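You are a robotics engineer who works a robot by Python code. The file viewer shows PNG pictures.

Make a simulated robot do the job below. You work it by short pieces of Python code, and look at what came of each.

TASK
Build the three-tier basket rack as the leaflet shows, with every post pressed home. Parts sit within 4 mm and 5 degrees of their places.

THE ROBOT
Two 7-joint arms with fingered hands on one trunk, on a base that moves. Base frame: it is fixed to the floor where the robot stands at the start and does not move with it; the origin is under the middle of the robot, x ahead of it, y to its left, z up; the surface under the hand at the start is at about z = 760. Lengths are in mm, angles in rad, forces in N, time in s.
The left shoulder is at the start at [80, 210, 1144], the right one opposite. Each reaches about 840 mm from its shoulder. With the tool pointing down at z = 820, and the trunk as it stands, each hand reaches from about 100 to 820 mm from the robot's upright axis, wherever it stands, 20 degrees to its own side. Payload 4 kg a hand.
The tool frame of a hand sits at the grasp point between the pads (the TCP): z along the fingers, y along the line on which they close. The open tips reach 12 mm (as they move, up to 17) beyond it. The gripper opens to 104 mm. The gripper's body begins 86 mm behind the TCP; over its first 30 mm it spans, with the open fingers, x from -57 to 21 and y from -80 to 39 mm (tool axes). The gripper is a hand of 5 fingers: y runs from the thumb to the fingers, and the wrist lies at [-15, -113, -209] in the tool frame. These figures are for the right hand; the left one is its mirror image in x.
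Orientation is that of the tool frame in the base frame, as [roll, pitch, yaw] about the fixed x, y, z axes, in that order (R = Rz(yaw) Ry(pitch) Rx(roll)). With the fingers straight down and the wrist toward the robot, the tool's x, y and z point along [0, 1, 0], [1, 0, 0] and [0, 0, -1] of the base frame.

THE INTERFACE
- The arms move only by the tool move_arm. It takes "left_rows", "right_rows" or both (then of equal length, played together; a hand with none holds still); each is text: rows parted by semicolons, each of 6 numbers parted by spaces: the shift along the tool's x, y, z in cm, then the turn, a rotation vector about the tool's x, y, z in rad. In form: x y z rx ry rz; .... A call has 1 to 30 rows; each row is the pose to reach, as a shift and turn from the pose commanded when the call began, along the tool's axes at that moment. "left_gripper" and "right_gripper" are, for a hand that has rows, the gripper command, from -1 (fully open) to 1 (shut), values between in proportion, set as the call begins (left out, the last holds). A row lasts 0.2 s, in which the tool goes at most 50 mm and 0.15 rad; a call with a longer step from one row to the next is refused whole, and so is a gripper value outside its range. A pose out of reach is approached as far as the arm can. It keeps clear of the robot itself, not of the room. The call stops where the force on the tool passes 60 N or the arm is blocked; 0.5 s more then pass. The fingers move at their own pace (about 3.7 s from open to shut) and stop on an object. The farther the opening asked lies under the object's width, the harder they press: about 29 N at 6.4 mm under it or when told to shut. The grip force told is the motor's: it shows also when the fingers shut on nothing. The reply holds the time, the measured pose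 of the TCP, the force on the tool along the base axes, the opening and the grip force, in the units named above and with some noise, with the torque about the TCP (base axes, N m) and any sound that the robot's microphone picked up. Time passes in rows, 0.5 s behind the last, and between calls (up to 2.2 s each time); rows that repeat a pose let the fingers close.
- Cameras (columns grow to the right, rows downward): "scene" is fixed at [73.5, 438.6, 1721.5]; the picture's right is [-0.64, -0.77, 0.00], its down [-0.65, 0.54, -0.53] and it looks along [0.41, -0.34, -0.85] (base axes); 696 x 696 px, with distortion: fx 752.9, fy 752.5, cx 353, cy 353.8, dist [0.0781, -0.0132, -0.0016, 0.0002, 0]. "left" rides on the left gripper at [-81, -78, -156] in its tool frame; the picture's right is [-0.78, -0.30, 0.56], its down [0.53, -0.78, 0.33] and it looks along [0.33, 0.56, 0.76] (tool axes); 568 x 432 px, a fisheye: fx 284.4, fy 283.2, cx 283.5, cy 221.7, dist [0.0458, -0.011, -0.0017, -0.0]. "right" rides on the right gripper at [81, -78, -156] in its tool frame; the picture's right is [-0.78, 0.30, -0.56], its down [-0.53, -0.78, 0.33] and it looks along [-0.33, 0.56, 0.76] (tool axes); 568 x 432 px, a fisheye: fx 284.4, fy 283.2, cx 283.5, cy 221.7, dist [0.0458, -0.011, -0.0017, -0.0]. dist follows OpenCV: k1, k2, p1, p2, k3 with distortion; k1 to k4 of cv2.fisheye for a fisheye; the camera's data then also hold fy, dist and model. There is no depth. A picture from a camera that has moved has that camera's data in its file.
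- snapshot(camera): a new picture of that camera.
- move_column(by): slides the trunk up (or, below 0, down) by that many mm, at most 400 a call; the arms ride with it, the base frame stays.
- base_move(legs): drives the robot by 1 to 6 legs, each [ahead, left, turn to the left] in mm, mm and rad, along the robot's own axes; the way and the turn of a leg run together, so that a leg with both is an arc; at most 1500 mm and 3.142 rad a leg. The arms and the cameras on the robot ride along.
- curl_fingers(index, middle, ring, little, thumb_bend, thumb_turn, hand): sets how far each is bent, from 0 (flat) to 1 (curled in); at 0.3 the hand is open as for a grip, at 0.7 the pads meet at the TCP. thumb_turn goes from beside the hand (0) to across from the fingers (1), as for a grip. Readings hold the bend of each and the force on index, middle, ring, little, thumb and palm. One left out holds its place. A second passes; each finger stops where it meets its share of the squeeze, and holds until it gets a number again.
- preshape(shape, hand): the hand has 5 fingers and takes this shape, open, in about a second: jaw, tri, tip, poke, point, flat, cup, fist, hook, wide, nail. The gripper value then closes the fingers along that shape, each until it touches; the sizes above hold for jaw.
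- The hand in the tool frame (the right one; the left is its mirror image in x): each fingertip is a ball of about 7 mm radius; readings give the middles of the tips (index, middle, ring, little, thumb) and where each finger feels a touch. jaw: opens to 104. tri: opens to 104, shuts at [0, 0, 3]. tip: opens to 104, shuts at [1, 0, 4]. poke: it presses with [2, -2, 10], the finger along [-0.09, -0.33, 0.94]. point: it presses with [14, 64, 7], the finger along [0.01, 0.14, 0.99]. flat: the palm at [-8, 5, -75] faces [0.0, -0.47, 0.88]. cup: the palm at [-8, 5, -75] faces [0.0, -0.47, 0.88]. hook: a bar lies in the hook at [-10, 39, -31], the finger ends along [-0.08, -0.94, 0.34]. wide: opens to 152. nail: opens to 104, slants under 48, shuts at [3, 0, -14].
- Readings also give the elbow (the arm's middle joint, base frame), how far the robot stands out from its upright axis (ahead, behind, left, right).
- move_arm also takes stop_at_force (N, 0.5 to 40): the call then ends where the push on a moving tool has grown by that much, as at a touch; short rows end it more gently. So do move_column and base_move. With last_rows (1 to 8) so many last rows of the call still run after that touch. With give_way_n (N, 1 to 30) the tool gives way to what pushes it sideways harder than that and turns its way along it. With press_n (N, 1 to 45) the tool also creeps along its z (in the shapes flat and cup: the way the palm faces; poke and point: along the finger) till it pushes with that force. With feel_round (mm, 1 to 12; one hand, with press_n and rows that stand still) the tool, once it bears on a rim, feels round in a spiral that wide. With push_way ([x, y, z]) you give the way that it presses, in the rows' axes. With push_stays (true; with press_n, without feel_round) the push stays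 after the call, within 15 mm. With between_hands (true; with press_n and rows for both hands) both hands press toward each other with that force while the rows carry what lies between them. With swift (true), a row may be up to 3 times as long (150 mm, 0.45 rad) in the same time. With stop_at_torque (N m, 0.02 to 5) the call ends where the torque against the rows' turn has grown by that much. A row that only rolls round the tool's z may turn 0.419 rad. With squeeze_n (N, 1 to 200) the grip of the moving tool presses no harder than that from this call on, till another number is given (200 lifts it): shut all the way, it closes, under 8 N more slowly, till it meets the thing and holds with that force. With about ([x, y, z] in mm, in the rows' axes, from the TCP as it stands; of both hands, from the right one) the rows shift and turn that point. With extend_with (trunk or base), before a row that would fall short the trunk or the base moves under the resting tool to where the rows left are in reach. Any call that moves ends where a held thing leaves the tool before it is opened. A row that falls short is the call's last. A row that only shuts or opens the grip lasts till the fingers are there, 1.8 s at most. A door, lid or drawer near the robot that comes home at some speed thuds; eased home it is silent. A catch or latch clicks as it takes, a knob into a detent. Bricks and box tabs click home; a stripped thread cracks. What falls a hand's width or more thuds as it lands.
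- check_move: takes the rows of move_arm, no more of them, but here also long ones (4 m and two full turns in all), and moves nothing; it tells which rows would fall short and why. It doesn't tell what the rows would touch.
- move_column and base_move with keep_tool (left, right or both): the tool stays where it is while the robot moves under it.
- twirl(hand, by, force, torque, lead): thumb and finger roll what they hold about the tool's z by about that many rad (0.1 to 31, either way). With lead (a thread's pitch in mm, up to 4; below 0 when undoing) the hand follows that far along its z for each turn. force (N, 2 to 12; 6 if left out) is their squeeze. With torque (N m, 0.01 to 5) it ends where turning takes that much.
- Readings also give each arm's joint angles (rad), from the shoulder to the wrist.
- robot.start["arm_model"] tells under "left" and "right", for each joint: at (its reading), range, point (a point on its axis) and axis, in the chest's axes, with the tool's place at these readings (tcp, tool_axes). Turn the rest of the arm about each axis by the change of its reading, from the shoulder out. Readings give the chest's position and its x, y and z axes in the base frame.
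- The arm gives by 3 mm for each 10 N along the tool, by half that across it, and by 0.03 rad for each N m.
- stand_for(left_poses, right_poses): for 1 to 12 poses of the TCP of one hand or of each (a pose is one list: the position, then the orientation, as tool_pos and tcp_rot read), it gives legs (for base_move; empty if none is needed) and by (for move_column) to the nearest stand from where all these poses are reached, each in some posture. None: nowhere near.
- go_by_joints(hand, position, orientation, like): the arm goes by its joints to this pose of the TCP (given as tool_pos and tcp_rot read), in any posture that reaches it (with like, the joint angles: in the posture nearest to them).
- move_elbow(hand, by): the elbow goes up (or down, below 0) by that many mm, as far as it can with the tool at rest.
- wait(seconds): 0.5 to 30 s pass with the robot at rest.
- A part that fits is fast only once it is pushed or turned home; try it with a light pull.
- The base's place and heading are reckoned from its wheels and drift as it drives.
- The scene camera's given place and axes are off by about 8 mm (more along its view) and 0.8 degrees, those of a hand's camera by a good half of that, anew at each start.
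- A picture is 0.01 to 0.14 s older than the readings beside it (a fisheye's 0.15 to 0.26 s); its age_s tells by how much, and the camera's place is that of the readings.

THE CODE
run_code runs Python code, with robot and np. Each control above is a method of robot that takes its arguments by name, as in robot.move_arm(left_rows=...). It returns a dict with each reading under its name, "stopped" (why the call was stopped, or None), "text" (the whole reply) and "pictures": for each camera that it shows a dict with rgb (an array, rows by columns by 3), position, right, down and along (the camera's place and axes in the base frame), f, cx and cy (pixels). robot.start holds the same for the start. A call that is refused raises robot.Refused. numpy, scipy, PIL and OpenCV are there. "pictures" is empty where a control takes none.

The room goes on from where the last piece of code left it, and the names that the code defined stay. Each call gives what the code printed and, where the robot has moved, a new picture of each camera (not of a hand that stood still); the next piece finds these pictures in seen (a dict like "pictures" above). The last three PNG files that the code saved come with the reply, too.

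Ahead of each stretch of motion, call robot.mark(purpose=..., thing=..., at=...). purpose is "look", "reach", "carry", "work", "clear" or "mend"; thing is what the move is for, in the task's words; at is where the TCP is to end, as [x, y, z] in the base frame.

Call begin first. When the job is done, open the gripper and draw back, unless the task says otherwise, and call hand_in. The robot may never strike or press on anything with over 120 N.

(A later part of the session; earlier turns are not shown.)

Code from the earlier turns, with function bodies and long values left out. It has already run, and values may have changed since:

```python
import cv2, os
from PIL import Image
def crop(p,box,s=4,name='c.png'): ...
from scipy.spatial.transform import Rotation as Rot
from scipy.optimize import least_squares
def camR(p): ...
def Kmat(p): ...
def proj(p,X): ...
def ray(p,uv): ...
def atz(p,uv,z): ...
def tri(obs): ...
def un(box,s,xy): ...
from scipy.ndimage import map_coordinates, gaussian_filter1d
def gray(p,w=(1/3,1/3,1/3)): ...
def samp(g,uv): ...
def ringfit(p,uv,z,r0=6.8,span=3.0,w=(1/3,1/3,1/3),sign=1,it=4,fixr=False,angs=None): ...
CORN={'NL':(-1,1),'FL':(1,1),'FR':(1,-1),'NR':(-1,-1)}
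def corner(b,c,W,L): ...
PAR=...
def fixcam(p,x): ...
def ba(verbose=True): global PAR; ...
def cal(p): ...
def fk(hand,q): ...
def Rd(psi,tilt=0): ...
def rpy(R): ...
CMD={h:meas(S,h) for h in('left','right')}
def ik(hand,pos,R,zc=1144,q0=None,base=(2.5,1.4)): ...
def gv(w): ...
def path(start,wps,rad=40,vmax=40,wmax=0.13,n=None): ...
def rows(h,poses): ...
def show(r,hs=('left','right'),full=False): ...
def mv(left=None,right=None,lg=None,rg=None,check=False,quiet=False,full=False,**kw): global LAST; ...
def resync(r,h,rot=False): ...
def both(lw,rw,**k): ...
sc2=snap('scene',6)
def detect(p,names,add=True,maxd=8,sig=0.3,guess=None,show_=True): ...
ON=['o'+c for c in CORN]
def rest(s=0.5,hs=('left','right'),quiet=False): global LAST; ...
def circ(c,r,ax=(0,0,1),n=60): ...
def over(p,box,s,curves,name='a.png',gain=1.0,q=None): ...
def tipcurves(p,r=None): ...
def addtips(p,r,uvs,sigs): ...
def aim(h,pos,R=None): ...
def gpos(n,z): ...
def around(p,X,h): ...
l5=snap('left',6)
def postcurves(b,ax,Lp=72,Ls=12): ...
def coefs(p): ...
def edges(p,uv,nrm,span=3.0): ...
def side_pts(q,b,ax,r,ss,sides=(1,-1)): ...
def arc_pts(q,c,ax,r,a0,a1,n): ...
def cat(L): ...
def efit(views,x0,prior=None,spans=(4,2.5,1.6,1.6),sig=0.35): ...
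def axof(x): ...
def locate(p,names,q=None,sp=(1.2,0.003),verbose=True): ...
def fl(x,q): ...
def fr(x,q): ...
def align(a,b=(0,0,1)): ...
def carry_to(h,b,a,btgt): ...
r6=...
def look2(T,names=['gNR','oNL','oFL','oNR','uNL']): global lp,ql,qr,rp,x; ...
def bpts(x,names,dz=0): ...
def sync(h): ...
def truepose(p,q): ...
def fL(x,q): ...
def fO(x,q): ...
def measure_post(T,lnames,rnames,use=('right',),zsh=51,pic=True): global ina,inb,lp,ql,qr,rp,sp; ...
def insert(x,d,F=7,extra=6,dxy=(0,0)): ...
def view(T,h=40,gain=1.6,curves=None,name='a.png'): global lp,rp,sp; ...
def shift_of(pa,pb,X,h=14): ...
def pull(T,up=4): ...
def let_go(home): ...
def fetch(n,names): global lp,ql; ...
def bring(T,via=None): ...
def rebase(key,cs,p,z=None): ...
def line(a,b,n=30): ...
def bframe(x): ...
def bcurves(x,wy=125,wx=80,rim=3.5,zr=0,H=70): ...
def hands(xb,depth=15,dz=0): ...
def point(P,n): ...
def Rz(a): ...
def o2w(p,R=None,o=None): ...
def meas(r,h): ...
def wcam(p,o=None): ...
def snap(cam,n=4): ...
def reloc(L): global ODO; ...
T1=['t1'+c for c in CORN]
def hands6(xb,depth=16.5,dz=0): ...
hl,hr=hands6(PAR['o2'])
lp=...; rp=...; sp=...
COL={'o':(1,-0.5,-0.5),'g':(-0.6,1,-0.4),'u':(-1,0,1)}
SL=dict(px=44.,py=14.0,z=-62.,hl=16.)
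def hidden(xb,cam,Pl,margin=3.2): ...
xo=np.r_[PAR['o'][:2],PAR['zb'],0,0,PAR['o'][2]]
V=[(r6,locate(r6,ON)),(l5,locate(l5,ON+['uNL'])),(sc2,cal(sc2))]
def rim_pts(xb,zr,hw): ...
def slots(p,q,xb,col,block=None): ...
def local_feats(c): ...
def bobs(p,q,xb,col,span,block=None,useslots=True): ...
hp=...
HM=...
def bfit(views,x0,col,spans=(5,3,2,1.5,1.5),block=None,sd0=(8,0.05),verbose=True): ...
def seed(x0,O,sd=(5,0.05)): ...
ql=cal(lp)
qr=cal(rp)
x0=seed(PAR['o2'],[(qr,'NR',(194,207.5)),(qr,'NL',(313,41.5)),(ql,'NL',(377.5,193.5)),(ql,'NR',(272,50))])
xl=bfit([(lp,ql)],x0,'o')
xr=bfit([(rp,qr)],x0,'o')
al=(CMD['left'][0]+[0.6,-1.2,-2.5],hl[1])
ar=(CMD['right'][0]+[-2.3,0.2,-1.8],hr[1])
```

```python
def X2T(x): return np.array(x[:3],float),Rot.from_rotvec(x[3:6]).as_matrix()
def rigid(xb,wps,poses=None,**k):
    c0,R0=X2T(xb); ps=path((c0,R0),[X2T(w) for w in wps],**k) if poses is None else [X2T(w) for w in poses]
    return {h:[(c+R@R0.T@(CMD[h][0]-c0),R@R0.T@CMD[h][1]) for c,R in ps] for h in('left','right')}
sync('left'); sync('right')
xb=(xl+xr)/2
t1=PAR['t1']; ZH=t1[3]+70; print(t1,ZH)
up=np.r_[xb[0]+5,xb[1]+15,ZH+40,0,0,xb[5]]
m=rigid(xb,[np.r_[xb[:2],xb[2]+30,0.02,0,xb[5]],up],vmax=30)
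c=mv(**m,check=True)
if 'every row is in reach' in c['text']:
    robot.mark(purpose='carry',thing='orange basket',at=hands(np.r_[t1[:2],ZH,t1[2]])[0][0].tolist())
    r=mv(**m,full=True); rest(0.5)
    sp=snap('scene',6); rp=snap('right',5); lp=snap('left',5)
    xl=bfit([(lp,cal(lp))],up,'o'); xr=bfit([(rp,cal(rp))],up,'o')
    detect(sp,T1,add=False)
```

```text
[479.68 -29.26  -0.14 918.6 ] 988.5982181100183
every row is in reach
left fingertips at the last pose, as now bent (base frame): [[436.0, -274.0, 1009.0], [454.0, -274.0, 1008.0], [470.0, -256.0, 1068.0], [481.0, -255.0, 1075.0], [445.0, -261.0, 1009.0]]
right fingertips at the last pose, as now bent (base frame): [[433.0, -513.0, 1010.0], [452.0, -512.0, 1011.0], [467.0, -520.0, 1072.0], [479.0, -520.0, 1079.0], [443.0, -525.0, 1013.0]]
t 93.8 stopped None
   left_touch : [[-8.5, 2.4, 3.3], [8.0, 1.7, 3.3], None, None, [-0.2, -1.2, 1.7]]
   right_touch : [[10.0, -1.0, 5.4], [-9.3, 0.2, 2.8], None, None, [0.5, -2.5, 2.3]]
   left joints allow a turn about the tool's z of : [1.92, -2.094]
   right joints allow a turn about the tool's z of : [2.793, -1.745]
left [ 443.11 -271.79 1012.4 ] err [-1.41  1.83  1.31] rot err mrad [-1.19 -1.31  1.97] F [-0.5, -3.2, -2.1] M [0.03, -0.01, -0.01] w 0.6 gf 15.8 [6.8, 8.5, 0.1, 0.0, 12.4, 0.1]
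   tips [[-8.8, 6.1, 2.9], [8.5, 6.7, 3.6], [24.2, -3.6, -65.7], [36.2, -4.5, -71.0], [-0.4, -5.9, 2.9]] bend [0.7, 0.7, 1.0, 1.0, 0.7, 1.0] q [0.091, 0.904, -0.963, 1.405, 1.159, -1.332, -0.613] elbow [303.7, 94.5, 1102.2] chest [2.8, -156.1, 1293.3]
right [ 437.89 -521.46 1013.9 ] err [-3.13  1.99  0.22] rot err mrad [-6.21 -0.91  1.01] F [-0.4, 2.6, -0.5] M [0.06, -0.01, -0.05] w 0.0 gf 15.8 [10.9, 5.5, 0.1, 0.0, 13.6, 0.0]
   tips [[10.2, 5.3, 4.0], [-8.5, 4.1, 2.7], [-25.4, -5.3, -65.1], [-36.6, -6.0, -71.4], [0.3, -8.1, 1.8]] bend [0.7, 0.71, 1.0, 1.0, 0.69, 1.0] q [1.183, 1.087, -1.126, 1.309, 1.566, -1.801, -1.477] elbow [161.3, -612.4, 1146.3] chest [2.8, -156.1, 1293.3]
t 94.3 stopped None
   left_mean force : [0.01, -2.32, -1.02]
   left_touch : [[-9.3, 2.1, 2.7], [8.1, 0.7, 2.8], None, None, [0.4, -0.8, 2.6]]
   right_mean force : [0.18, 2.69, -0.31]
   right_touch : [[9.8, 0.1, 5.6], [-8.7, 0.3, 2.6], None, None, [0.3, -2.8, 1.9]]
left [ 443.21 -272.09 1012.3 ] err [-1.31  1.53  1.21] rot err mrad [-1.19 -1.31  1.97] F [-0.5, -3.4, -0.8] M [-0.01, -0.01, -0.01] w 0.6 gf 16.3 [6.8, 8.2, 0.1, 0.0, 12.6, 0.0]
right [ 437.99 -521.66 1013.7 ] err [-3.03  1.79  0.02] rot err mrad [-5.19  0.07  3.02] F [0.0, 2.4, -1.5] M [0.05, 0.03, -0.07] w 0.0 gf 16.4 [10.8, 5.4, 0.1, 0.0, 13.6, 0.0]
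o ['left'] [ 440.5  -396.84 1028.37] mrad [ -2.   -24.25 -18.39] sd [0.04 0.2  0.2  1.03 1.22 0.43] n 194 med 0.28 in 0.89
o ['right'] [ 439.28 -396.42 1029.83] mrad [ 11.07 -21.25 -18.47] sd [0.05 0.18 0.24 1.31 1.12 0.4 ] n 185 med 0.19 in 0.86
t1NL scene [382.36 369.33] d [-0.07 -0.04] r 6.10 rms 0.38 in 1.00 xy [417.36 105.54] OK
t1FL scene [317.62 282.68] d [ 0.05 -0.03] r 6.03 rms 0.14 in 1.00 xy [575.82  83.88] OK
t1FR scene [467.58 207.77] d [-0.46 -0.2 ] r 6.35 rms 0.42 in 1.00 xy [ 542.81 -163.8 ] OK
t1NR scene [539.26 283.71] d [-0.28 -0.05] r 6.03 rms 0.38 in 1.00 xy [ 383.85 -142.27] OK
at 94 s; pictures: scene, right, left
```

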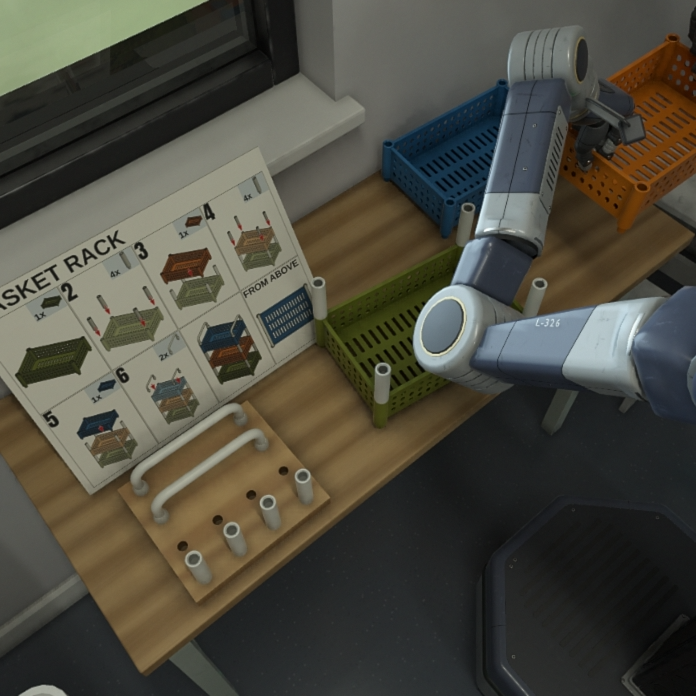

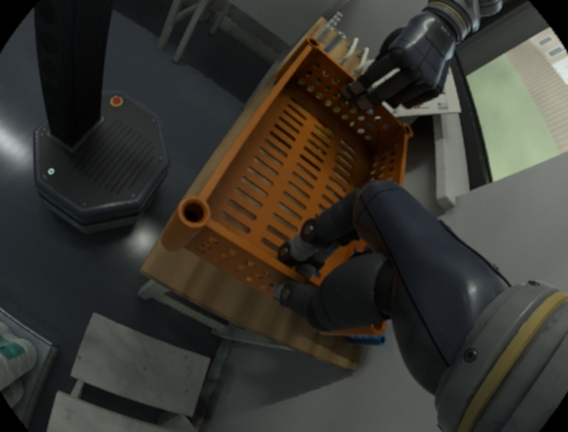

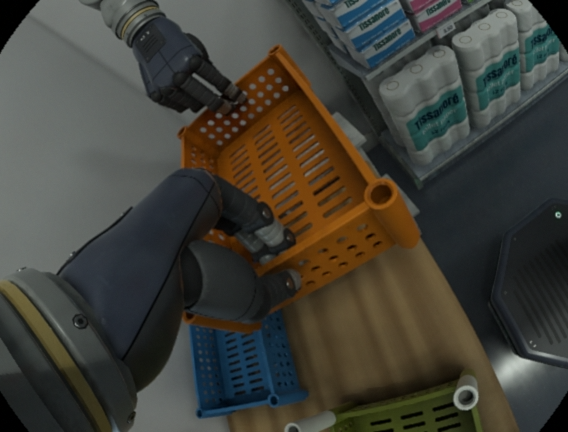

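```python
sync('left'); sync('right'); xb=(xl+xr)/2
hov=np.r_[t1[:2],ZH+23,0,0,t1[2]]
m=rigid(xb,[hov+[0,-10,16,0,0,0],hov],vmax=36,rad=20)
c=mv(**m,check=True)
if 'every row is in reach' in c['text']:
    r=mv(**m,full=True); rest(0.5)
    sp=snap('scene',6); rp=snap('right',5); lp=snap('left',5)
    xl=bfit([(lp,cal(lp))],hov,'o'); xr=bfit([(rp,cal(rp))],hov,'o'); xs_=bfit([(sp,cal(sp))],(xl+xr)/2,'o')
    print(hov)
    tops=[circ(point(PAR,n)+[0,0,1.5],10,n=24) for n in T1]
    over(lp,(150,130,480,370),5,bcurves(xl,rim=3,zr=-1.1)[:4]+tops,'a.png',1.4); over(rp,(100,150,430,390),5,bcurves(xr,rim=3,zr=-1.1)[:4]+tops,'b.png',1.7)
```

```text
every row is in reach
left fingertips at the last pose, as now bent (base frame): [[486.0, 94.0, 989.0], [503.0, 92.0, 988.0], [522.0, 105.0, 1057.0], [535.0, 105.0, 1062.0], [496.0, 105.0, 989.0]]
right fingertips at the last pose, as now bent (base frame): [[455.0, -142.0, 993.0], [474.0, -144.0, 993.0], [490.0, -151.0, 1062.0], [502.0, -154.0, 1068.0], [463.0, -156.0, 996.0]]
t 97.1 stopped None
   left_touch : [[-8.9, 3.2, 3.0], [7.7, 1.9, 2.7], None, None, [0.2, -1.7, 2.0]]
   right_touch : [[9.7, 0.0, 5.3], [-9.2, 0.1, 2.5], None, None, [0.2, -2.4, 2.1]]
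   left joints allow a turn about the tool's z of : [1.571, -2.793]
   right joints allow a turn about the tool's z of : [1.92, -2.443]
left [497.2   96.84 991.3 ] err [ 0.12  2.83 -2.89] rot err mrad [-10.1    2.6    1.89] F [-1.0, -3.2, -1.6] M [-0.06, 0.0, -0.02] w 0.8 gf 16.0 [7.1, 8.8, 0.1, 0.0, 12.6, 0.0]
   tips [[-9.1, 6.4, 4.3], [8.2, 7.0, 4.4], [24.2, -3.6, -65.7], [36.2, -4.5, -71.0], [-0.4, -5.9, 2.9]] bend [0.7, 0.7, 1.0, 1.0, 0.7, 1.0] q [0.782, 0.96, -0.86, 1.105, 1.435, -1.84, -1.511] elbow [237.4, 236.7, 1111.6] chest [3.0, -153.5, 1294.1]
right [ 464.98 -151.38  996.9 ] err [2.09 1.86 0.12] rot err mrad [ 2.2  -4.04 -1.36] F [0.6, 4.0, -0.4] M [0.03, 0.0, -0.02] w 0.0 gf 16.3 [10.9, 5.9, 0.1, 0.0, 13.4, 0.1]
   tips [[10.2, 5.3, 4.0], [-8.5, 4.1, 2.7], [-25.4, -5.3, -65.1], [-36.6, -6.0, -71.4], [0.3, -8.1, 1.8]] bend [0.7, 0.71, 1.0, 1.0, 0.69, 1.0] q [0.421, 1.018, -1.229, 1.496, 1.279, -1.325, -0.536] elbow [304.3, -483.4, 1129.6] chest [3.0, -153.5, 1294.1]
t 97.6 stopped None
   left_mean force : [-0.94, -3.68, -0.89]
   left_touch : [[-8.7, 1.9, 3.9], [8.5, 2.0, 2.7], None, None, [0.3, -0.6, 2.3]]
   right_mean force : [0.52, 3.35, -1.0]
   right_touch : [[10.5, 0.0, 4.9], [-8.9, -0.4, 3.1], None, None, [-0.4, -3.1, 1.8]]
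left [497.39  96.34 991.6 ] err [ 0.31  2.32 -2.59] rot err mrad [-7.78 -2.74  0.81] F [0.3, -4.0, -1.1] M [-0.02, 0.02, -0.02] w 0.8 gf 16.3 [7.0, 8.9, 0.1, 0.0, 12.4, 0.0]
right [ 465.18 -151.29  996.8 ] err [2.29 1.96 0.02] rot err mrad [ 4.32 -3.32 -0.4 ] F [0.9, 3.3, -1.5] M [0.05, -0.01, -0.05] w 0.0 gf 15.8 [11.0, 5.9, 0.1, 0.1, 13.5, 0.0]
o ['left'] [ 481.7   -25.98 1010.77] mrad [  -3.02   -2.47 -131.17] sd [0.05 0.21 0.22 1.24 1.07 0.4 ] n 188 med 0.23 in 0.77
o ['right'] [ 481.1   -27.33 1009.93] mrad [  -4.75   -3.9  -126.62] sd [0.06 0.16 0.23 1.2  1.02 0.4 ] n 198 med 0.22 in 0.87
o ['scene'] [ 480.66  -26.41 1010.1 ] mrad [ -15.47   -1.15 -123.24] sd [0.22 0.26 0.42 1.05 0.87 0.57] n 202 med 0.10 in 1.00
[ 479.68  -29.26 1011.6     0.      0.     -0.14]
at 98 s; pictures: scene, right, left, a.png, b.png
```

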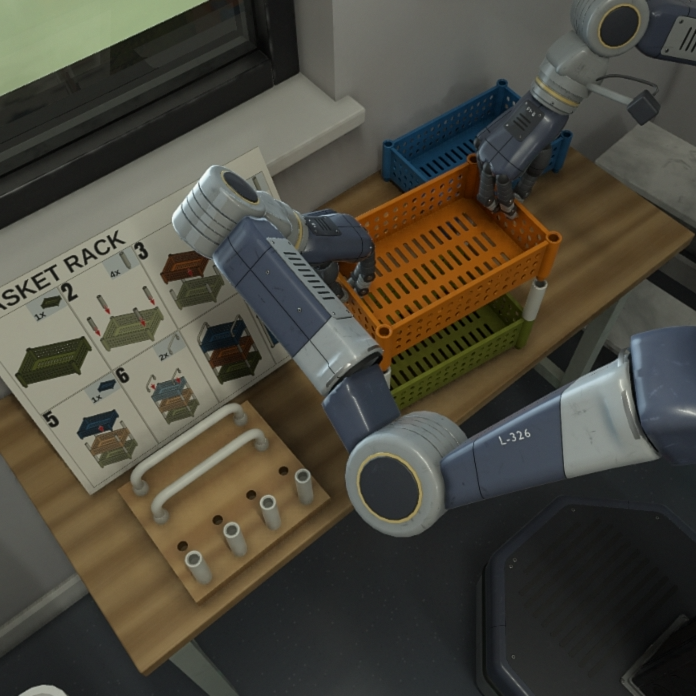

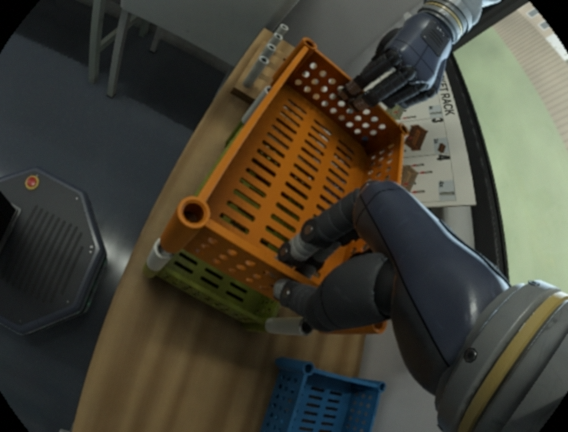

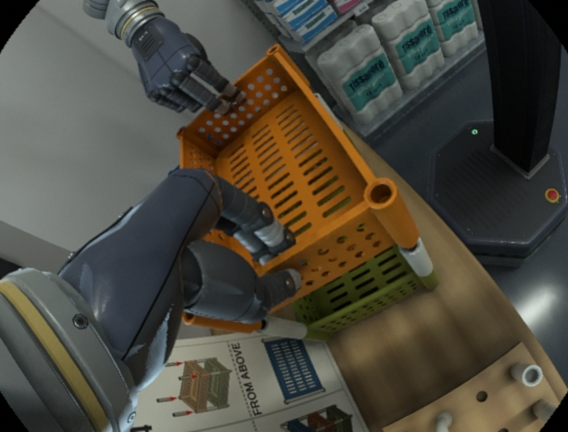

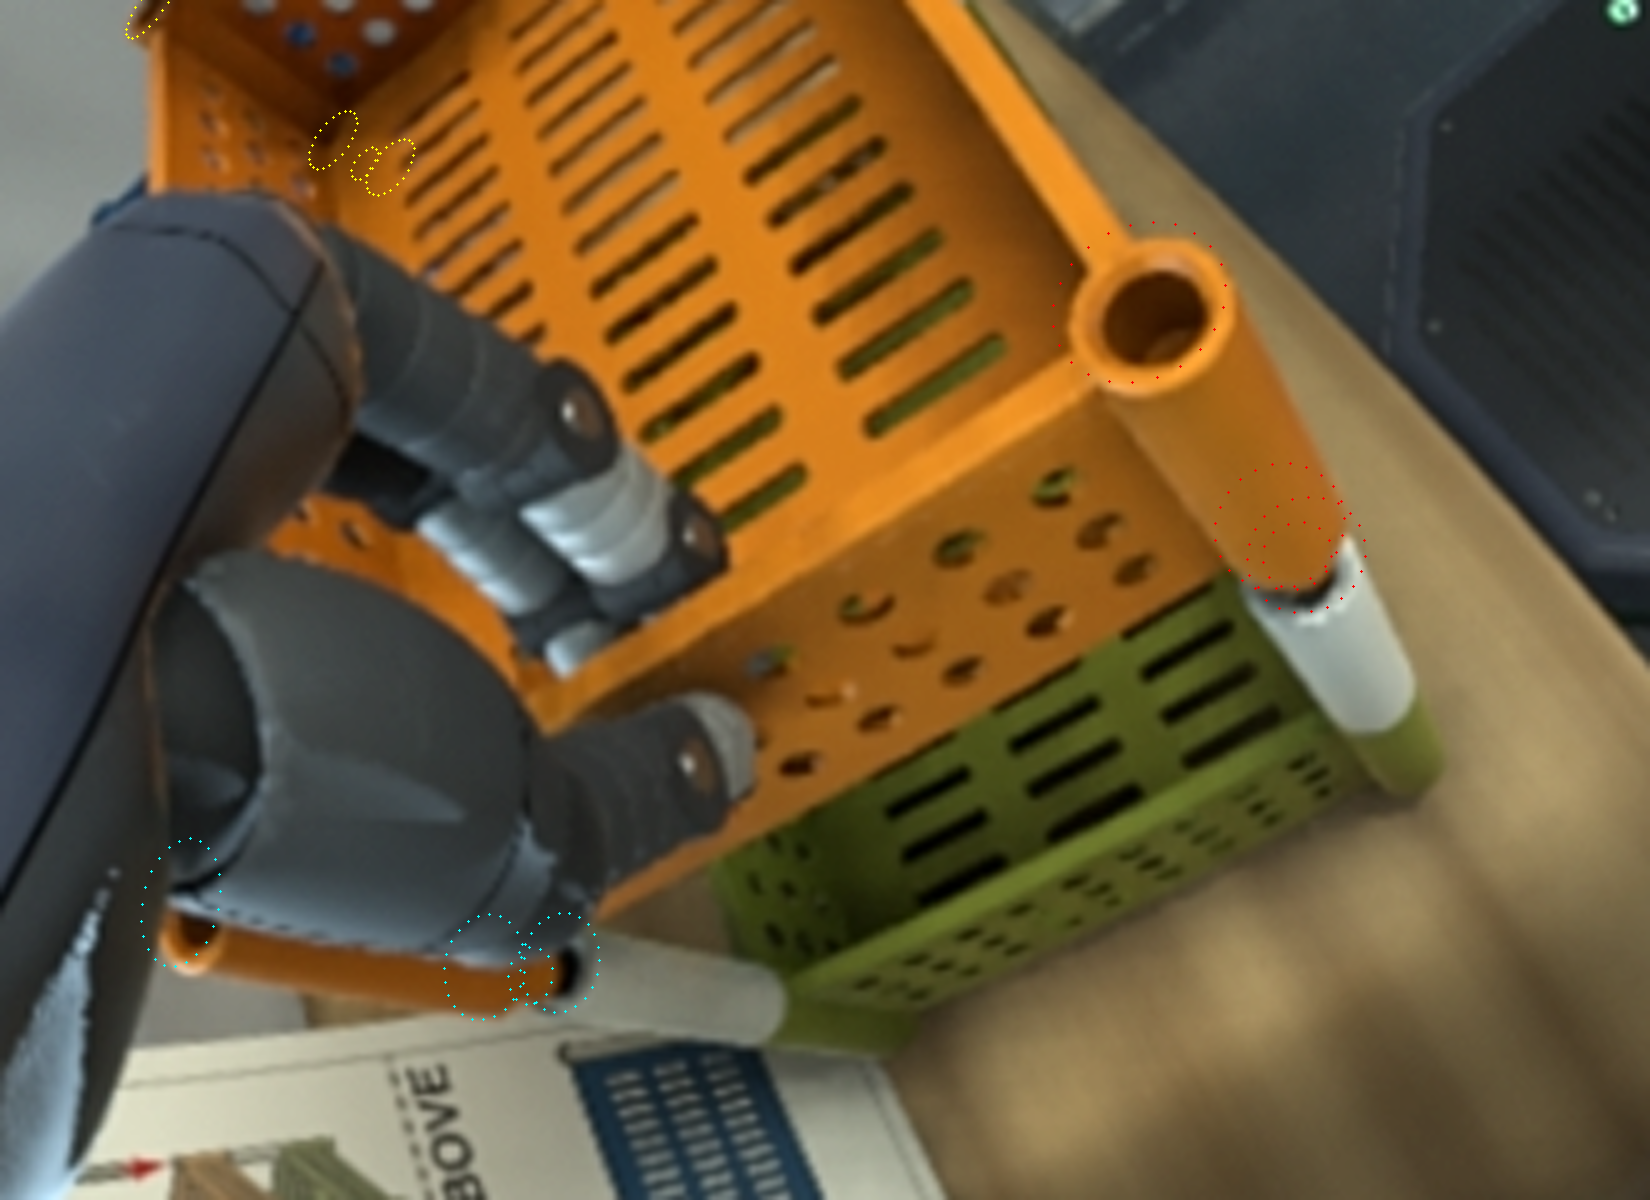

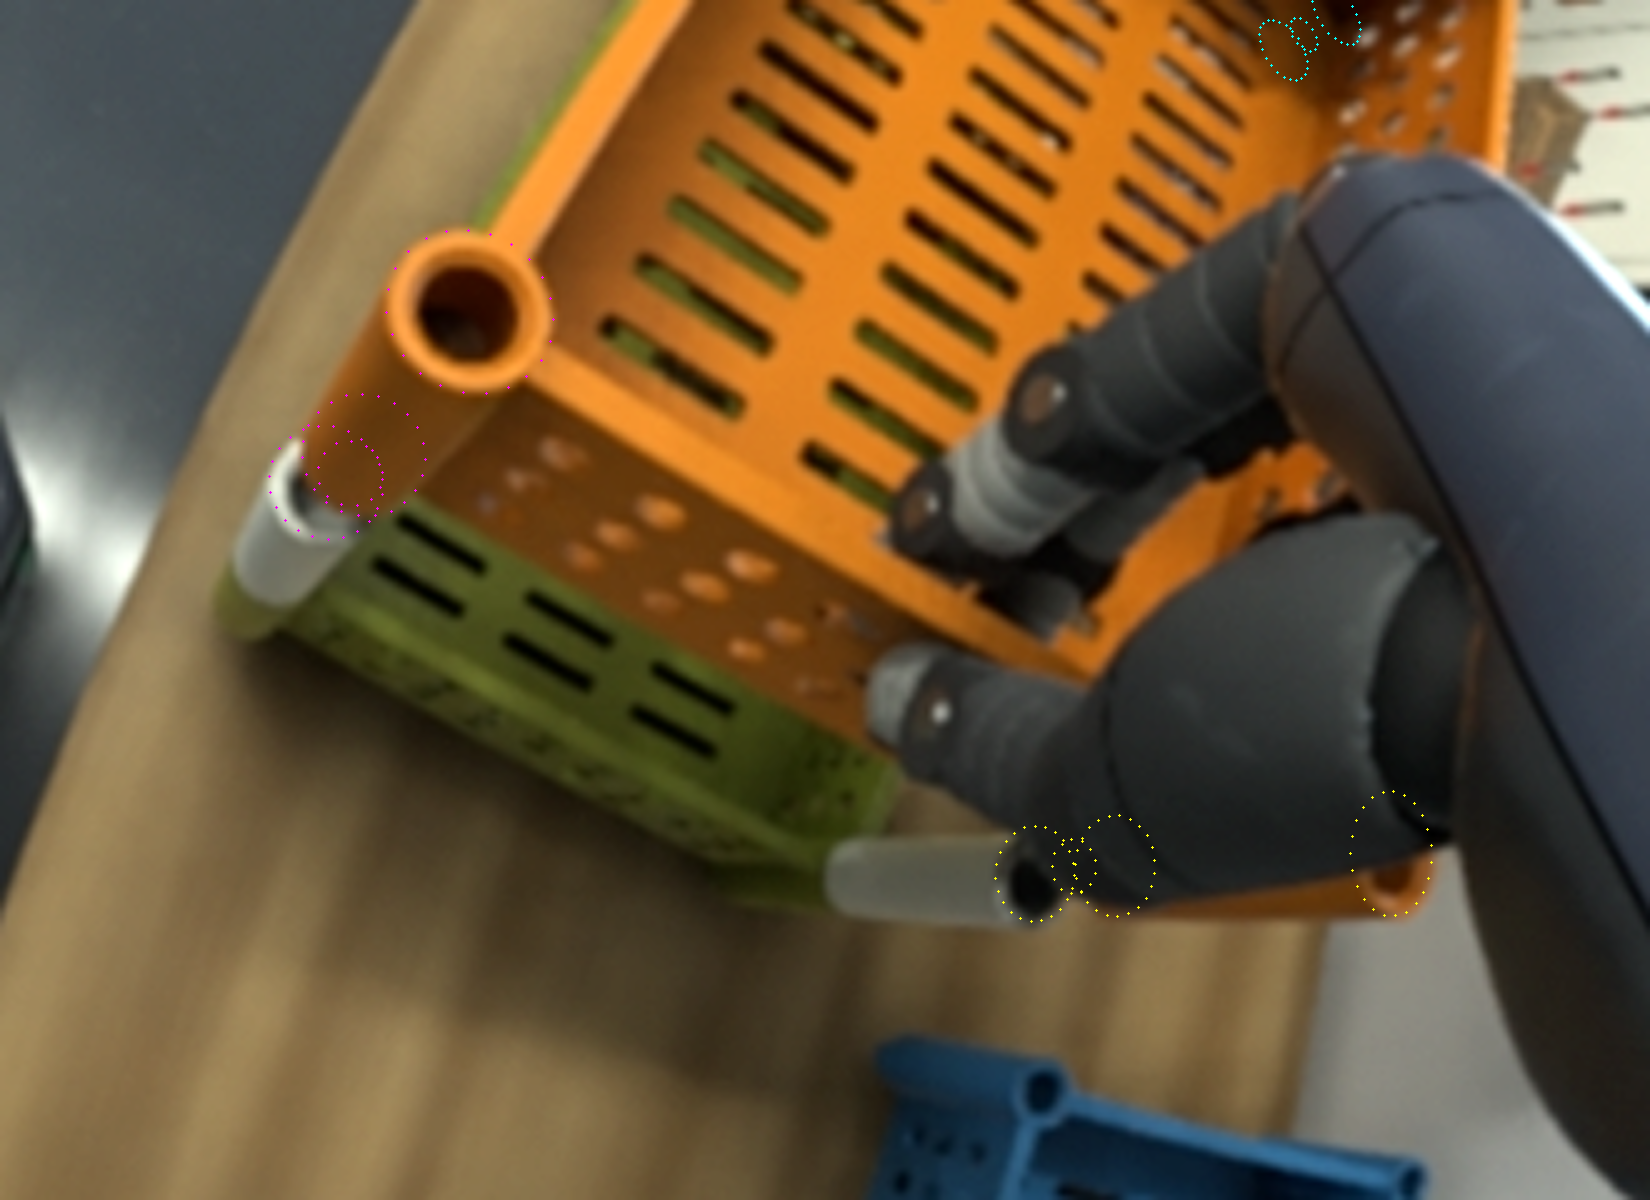

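```python
Z=np.array([0,0,1.])
def post_edges(q,top):
    t=top+[0,0,1.5]; b=t-[0,0,75]
    return cat([side_pts(q,b,Z,10,np.arange(2,72,4.)),arc_pts(q,b,Z,10,-80,80,12),arc_pts(q,top,Z,6.05,-55,55,7)])
def locate_posts(p,tops,names=(),verbose=True):
    q0=cal(p); o=detect(p,list(names),add=False,show_=False); x=np.zeros(6)
    for sp_ in(4,2.5,1.5,1.5):
        q=fixcam(q0,x); P,Tn=cat([post_edges(q,t) for t in tops]); uv=proj(q,P); t=proj(q,P+.2*Tn)-uv; t/=np.linalg.norm(t,axis=1)[:,None]; n=np.c_[-t[:,1],t[:,0]]
        e,ok,st=edges(p,uv,n,sp_)
        def f(x):
            q=fixcam(q0,x); r=[(((proj(q,P)-e)*n).sum(1)/0.5)[ok],x[:3]/1.5,x[3:]/0.004]
            if o: r.append(((proj(q,[point(PAR,k) for k in o])-np.array(list(o.values())))/0.3).ravel())
            return np.concatenate(r)
        x=least_squares(f,x,x_scale='jac',loss='cauchy',f_scale=4 if sp_>2 else 1.5).x
    q=fixcam(q0,x)
    if verbose: print(p['cam'],'on posts',list(o),'shift',q['position']-q0['position'],'mrad',x[3:]*1e3,'med',np.median(abs(f(x)))*.5)
    return q
def pegs_off(xb,key):
    d=bpts(xb,CORN,-81)-np.array([point(PAR,key+c)+[0,0,1.5] for c in CORN]); print('pegs - posts',dict(zip(CORN,d.round(1).tolist()))); return d
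ql=locate_posts(lp,[point(PAR,'t1NL'),point(PAR,'t1FL')],['p_n0']); qr=locate_posts(rp,[point(PAR,'t1NR'),point(PAR,'t1FR')],['uNL','uFL'])
x0=seed(xs_,[(qr,'NR',(193.3,211.8)),(ql,'NL',(380.3,193))],sd=(1,0.005))
xl=bfit([(lp,ql)],x0,'o',spans=(3,2,1.5)); xr=bfit([(rp,qr)],x0,'o',spans=(3,2,1.5)); xb=bfit([(lp,ql),(rp,qr),(sp,cal(sp))],x0,'o',spans=(3,2,1.5))
for xx in(xl,xr,xs_,xb): pegs_off(xx,'t1')
over(lp,(150,130,480,370),4,bcurves(xl,rim=3,zr=-1.1)[:4]+tops,'a.png',1.4,q=ql); over(rp,(100,150,430,390),4,bcurves(xr,rim=3,zr=-1.1)[:4]+tops,'b.png',1.7,q=qr)
over(sp,(330,140,580,400),5,bcurves(xb,rim=3,zr=-1.1)[:4]+tops,'c.png',1.4)
```

```text
left on posts ['p_n0'] shift [-2.61 -1.35  0.41] mrad [-2.8  -0.35 -6.78] med 0.09924852564971756
right on posts ['uNL'] shift [-0.22  2.42  0.31] mrad [-2.26 -2.42 -1.5 ] med 0.18405673077098228
o ['left'] [ 480.04  -27.09 1009.36] mrad [ -17.63   -1.75 -123.76] sd [0.04 0.17 0.18 0.92 0.91 0.38] n 197 med 0.19 in 0.90
o ['right'] [ 480.62  -25.3  1009.45] mrad [  -8.     -3.36 -125.83] sd [0.06 0.15 0.23 1.19 1.01 0.4 ] n 200 med 0.23 in 0.87
o ['left', 'right', 'scene'] [ 480.28  -26.04 1010.63] mrad [ -14.37   -1.29 -123.69] sd [0.02 0.03 0.04 0.34 0.52 0.23] n 592 med 0.19 in 0.90
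pegs - posts {'NL': [-1.1, 0.0, 5.9], 'FL': [-0.9, 1.8, 6.3], 'FR': [1.9, 1.5, 10.7], 'NR': [1.7, -0.3, 10.2]}
pegs - posts {'NL': [-0.1, 2.7, 7.1], 'FL': [0.1, 4.2, 7.7], 'FR': [2.4, 3.9, 9.6], 'NR': [2.2, 2.4, 9.0]}
pegs - posts {'NL': [-0.6, 0.8, 6.9], 'FL': [-0.3, 2.7, 7.3], 'FR': [2.6, 2.4, 11.1], 'NR': [2.3, 0.5, 10.8]}
pegs - posts {'NL': [-0.9, 1.3, 7.6], 'FL': [-0.7, 3.1, 7.9], 'FR': [2.2, 2.8, 11.5], 'NR': [1.9, 1.0, 11.2]}
at 98 s; pictures: a.png, b.png, c.png
```

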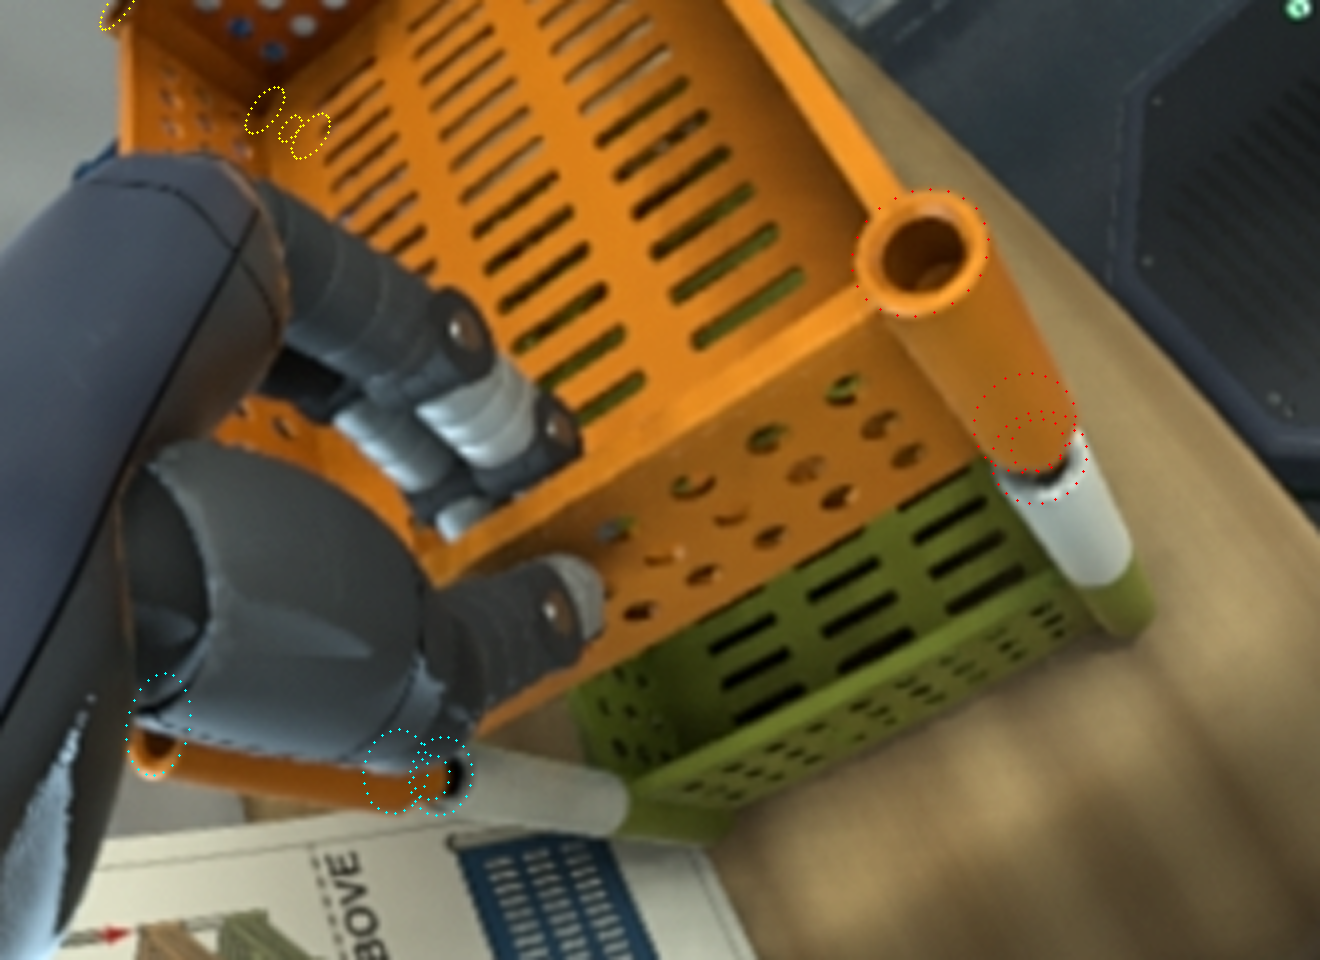

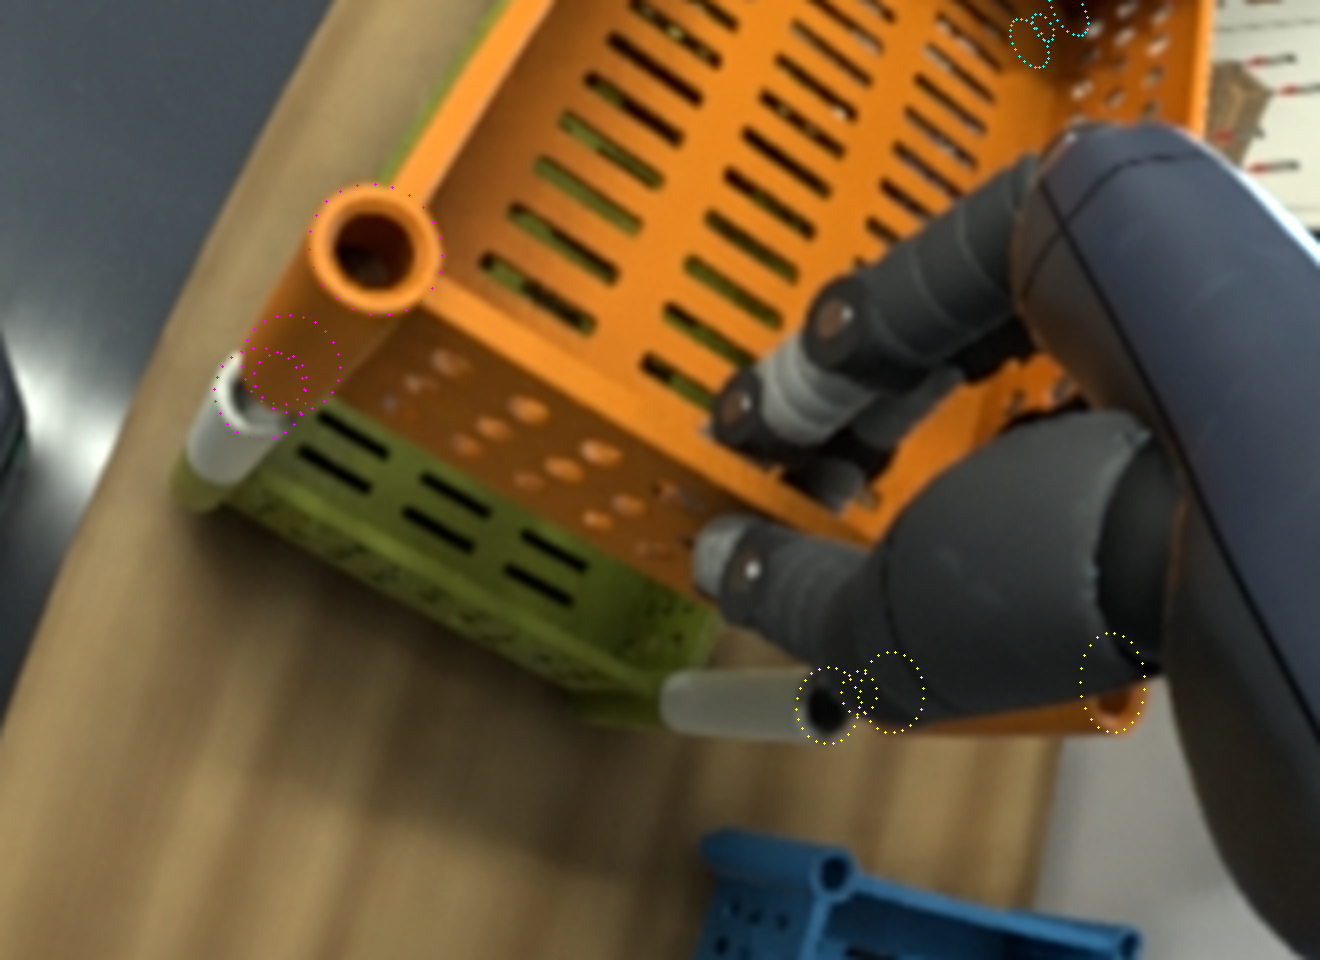

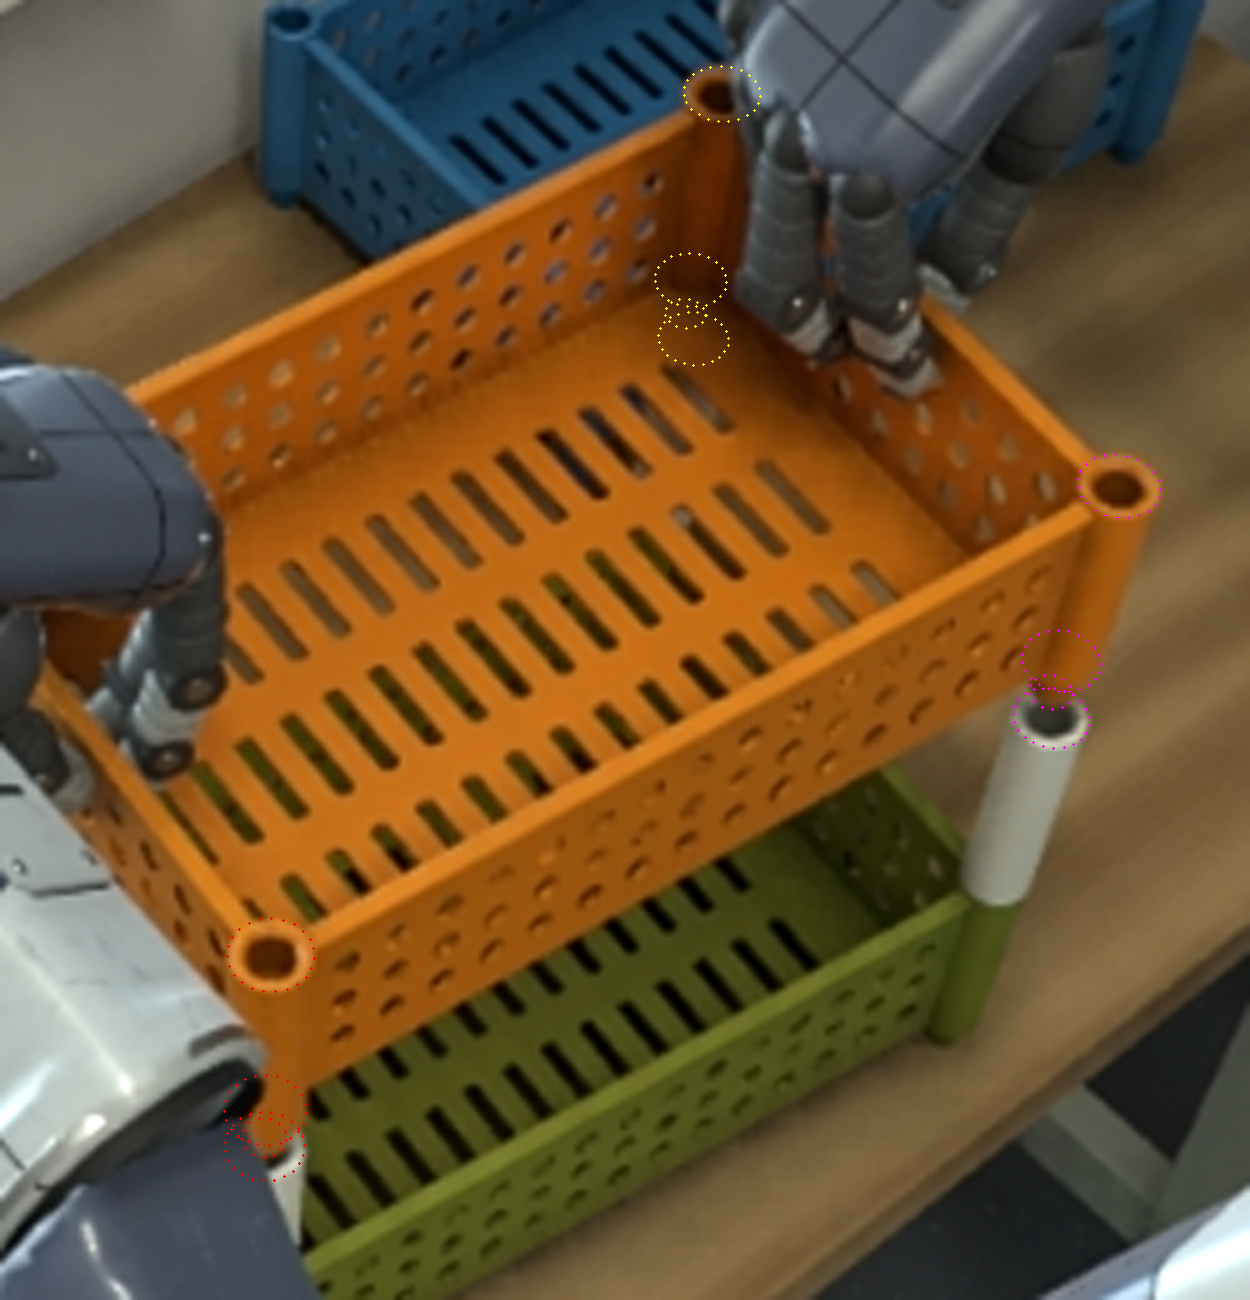

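```python
def remeasure(x0,col,key,ln=(),rn=(),pic=True):
    global sp,rp,lp,ql,qr
    sp=snap('scene',6); rp=snap('right',5); lp=snap('left',5)
    ql=locate_posts(lp,[point(PAR,key+'NL'),point(PAR,key+'FL')],ln); qr=locate_posts(rp,[point(PAR,key+'NR'),point(PAR,key+'FR')],rn)
    xs_=bfit([(sp,cal(sp))],x0,col)
    xl=bfit([(lp,ql)],xs_,col); xr=bfit([(rp,qr)],xs_,col)
    xb=bfit([(lp,ql),(rp,qr),(sp,cal(sp))],(xl+xr+xs_)/3,col,spans=(3,2,1.5))
    for xx in(xl,xr,xs_,xb): pegs_off(xx,key)
    if pic:
        tops=[circ(point(PAR,key+c)+[0,0,1.5],10,n=24) for c in CORN]
        Image.fromarray(np.vstack([over(lp,(150,150,480,360),4,bcurves(xl,rim=3,zr=-1.1)[:4]+tops,None,1.4,q=ql),over(rp,(100,170,430,380),4,bcurves(xr,rim=3,zr=-1.1)[:4]+tops,None,1.7,q=qr)])).save('a.png')
    return xb
sync('left'); sync('right')
low=np.r_[t1[:2],ZH+12.5+3.5,0,0,t1[2]]
m=rigid(xb,None,poses=[(xb+low)/2,low])
r=mv(**m); rest(0.5,quiet=True)
xb=remeasure(low,'o','t1',['p_n0'],['uNL','uFL'])
```

```text
t 98.4 stopped None
   left_touch : [[-9.3, 1.3, 2.9], [7.8, 2.3, 3.2], None, None, [0.2, -0.5, 1.7]]
   right_touch : [[12.0, -0.2, 5.0], [-8.4, 0.4, 2.6], None, None, [1.0, -3.7, 2.2]]
   left joints allow a turn about the tool's z of : [1.571, -2.793]
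   right joints allow a turn about the tool's z of : [1.92, -2.443]
left [498.35  92.13 987.5 ] err [ 0.17 -1.04  0.18] rot err mrad [ 0.29  3.73 -2.83] F [-0.5, -3.2, -0.1] M [-0.06, 0.01, 0.0] w 0.8 gf 16.1 [7.2, 9.2, 0.1, 0.0, 12.1, 0.1]
right [ 463.26 -154.17  988.4 ] err [ 0.1  -0.05 -0.57] rot err mrad [ 3.83  0.11 -2.96] F [1.2, 3.9, -0.7] M [0.08, 0.03, -0.14] w 0.0 gf 16.0 [14.5, 4.7, 0.1, 0.1, 15.1, 0.0]
left on posts ['p_n0'] shift [-2.52 -1.69  0.94] mrad [-8.82  1.62 -0.93] med 0.1068745414137958
right on posts ['uNL'] shift [2.63 2.38 4.84] mrad [ -3.96 -14.97  -6.04] med 0.14915292804150881
o ['scene'] [ 479.76  -29.83 1004.21] mrad [   1.34   14.55 -137.93] sd [0.22 0.27 0.43 1.04 0.89 0.62] n 199 med 0.10 in 0.99
o ['left'] [ 479.02  -31.19 1002.82] mrad [   5.3    13.04 -139.42] sd [0.04 0.17 0.18 0.89 0.88 0.36] n 198 med 0.18 in 0.92
o ['right'] [ 480.54  -27.78 1004.79] mrad [  -1.53   21.5  -137.54] sd [0.06 0.15 0.22 1.15 0.99 0.43] n 200 med 0.24 in 0.88
o ['left', 'right', 'scene'] [ 479.6   -29.6  1004.72] mrad [   7.34   14.28 -136.88] sd [0.03 0.05 0.05 0.39 0.61 0.3 ] n 569 med 0.30 in 0.81
pegs - posts {'NL': [-1.1, -1.2, 3.3], 'FL': [-1.2, -1.8, 1.2], 'FR': [-2.3, -1.7, 0.1], 'NR': [-2.2, -1.0, 2.3]}
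pegs - posts {'NL': [-0.5, 1.6, 5.0], 'FL': [-0.6, 1.2, 1.6], 'FR': [-1.2, 1.3, 2.4], 'NR': [-1.1, 1.7, 5.8]}
pegs - posts {'NL': [-0.7, -0.2, 4.3], 'FL': [-0.8, -0.7, 2.0], 'FR': [-1.5, -0.6, 1.9], 'NR': [-1.4, -0.1, 4.2]}
pegs - posts {'NL': [-0.9, 0.4, 5.6], 'FL': [-1.0, 0.2, 3.2], 'FR': [-1.4, 0.2, 1.7], 'NR': [-1.4, 0.5, 4.0]}
at 99 s; pictures: scene, right, left, a.png
```

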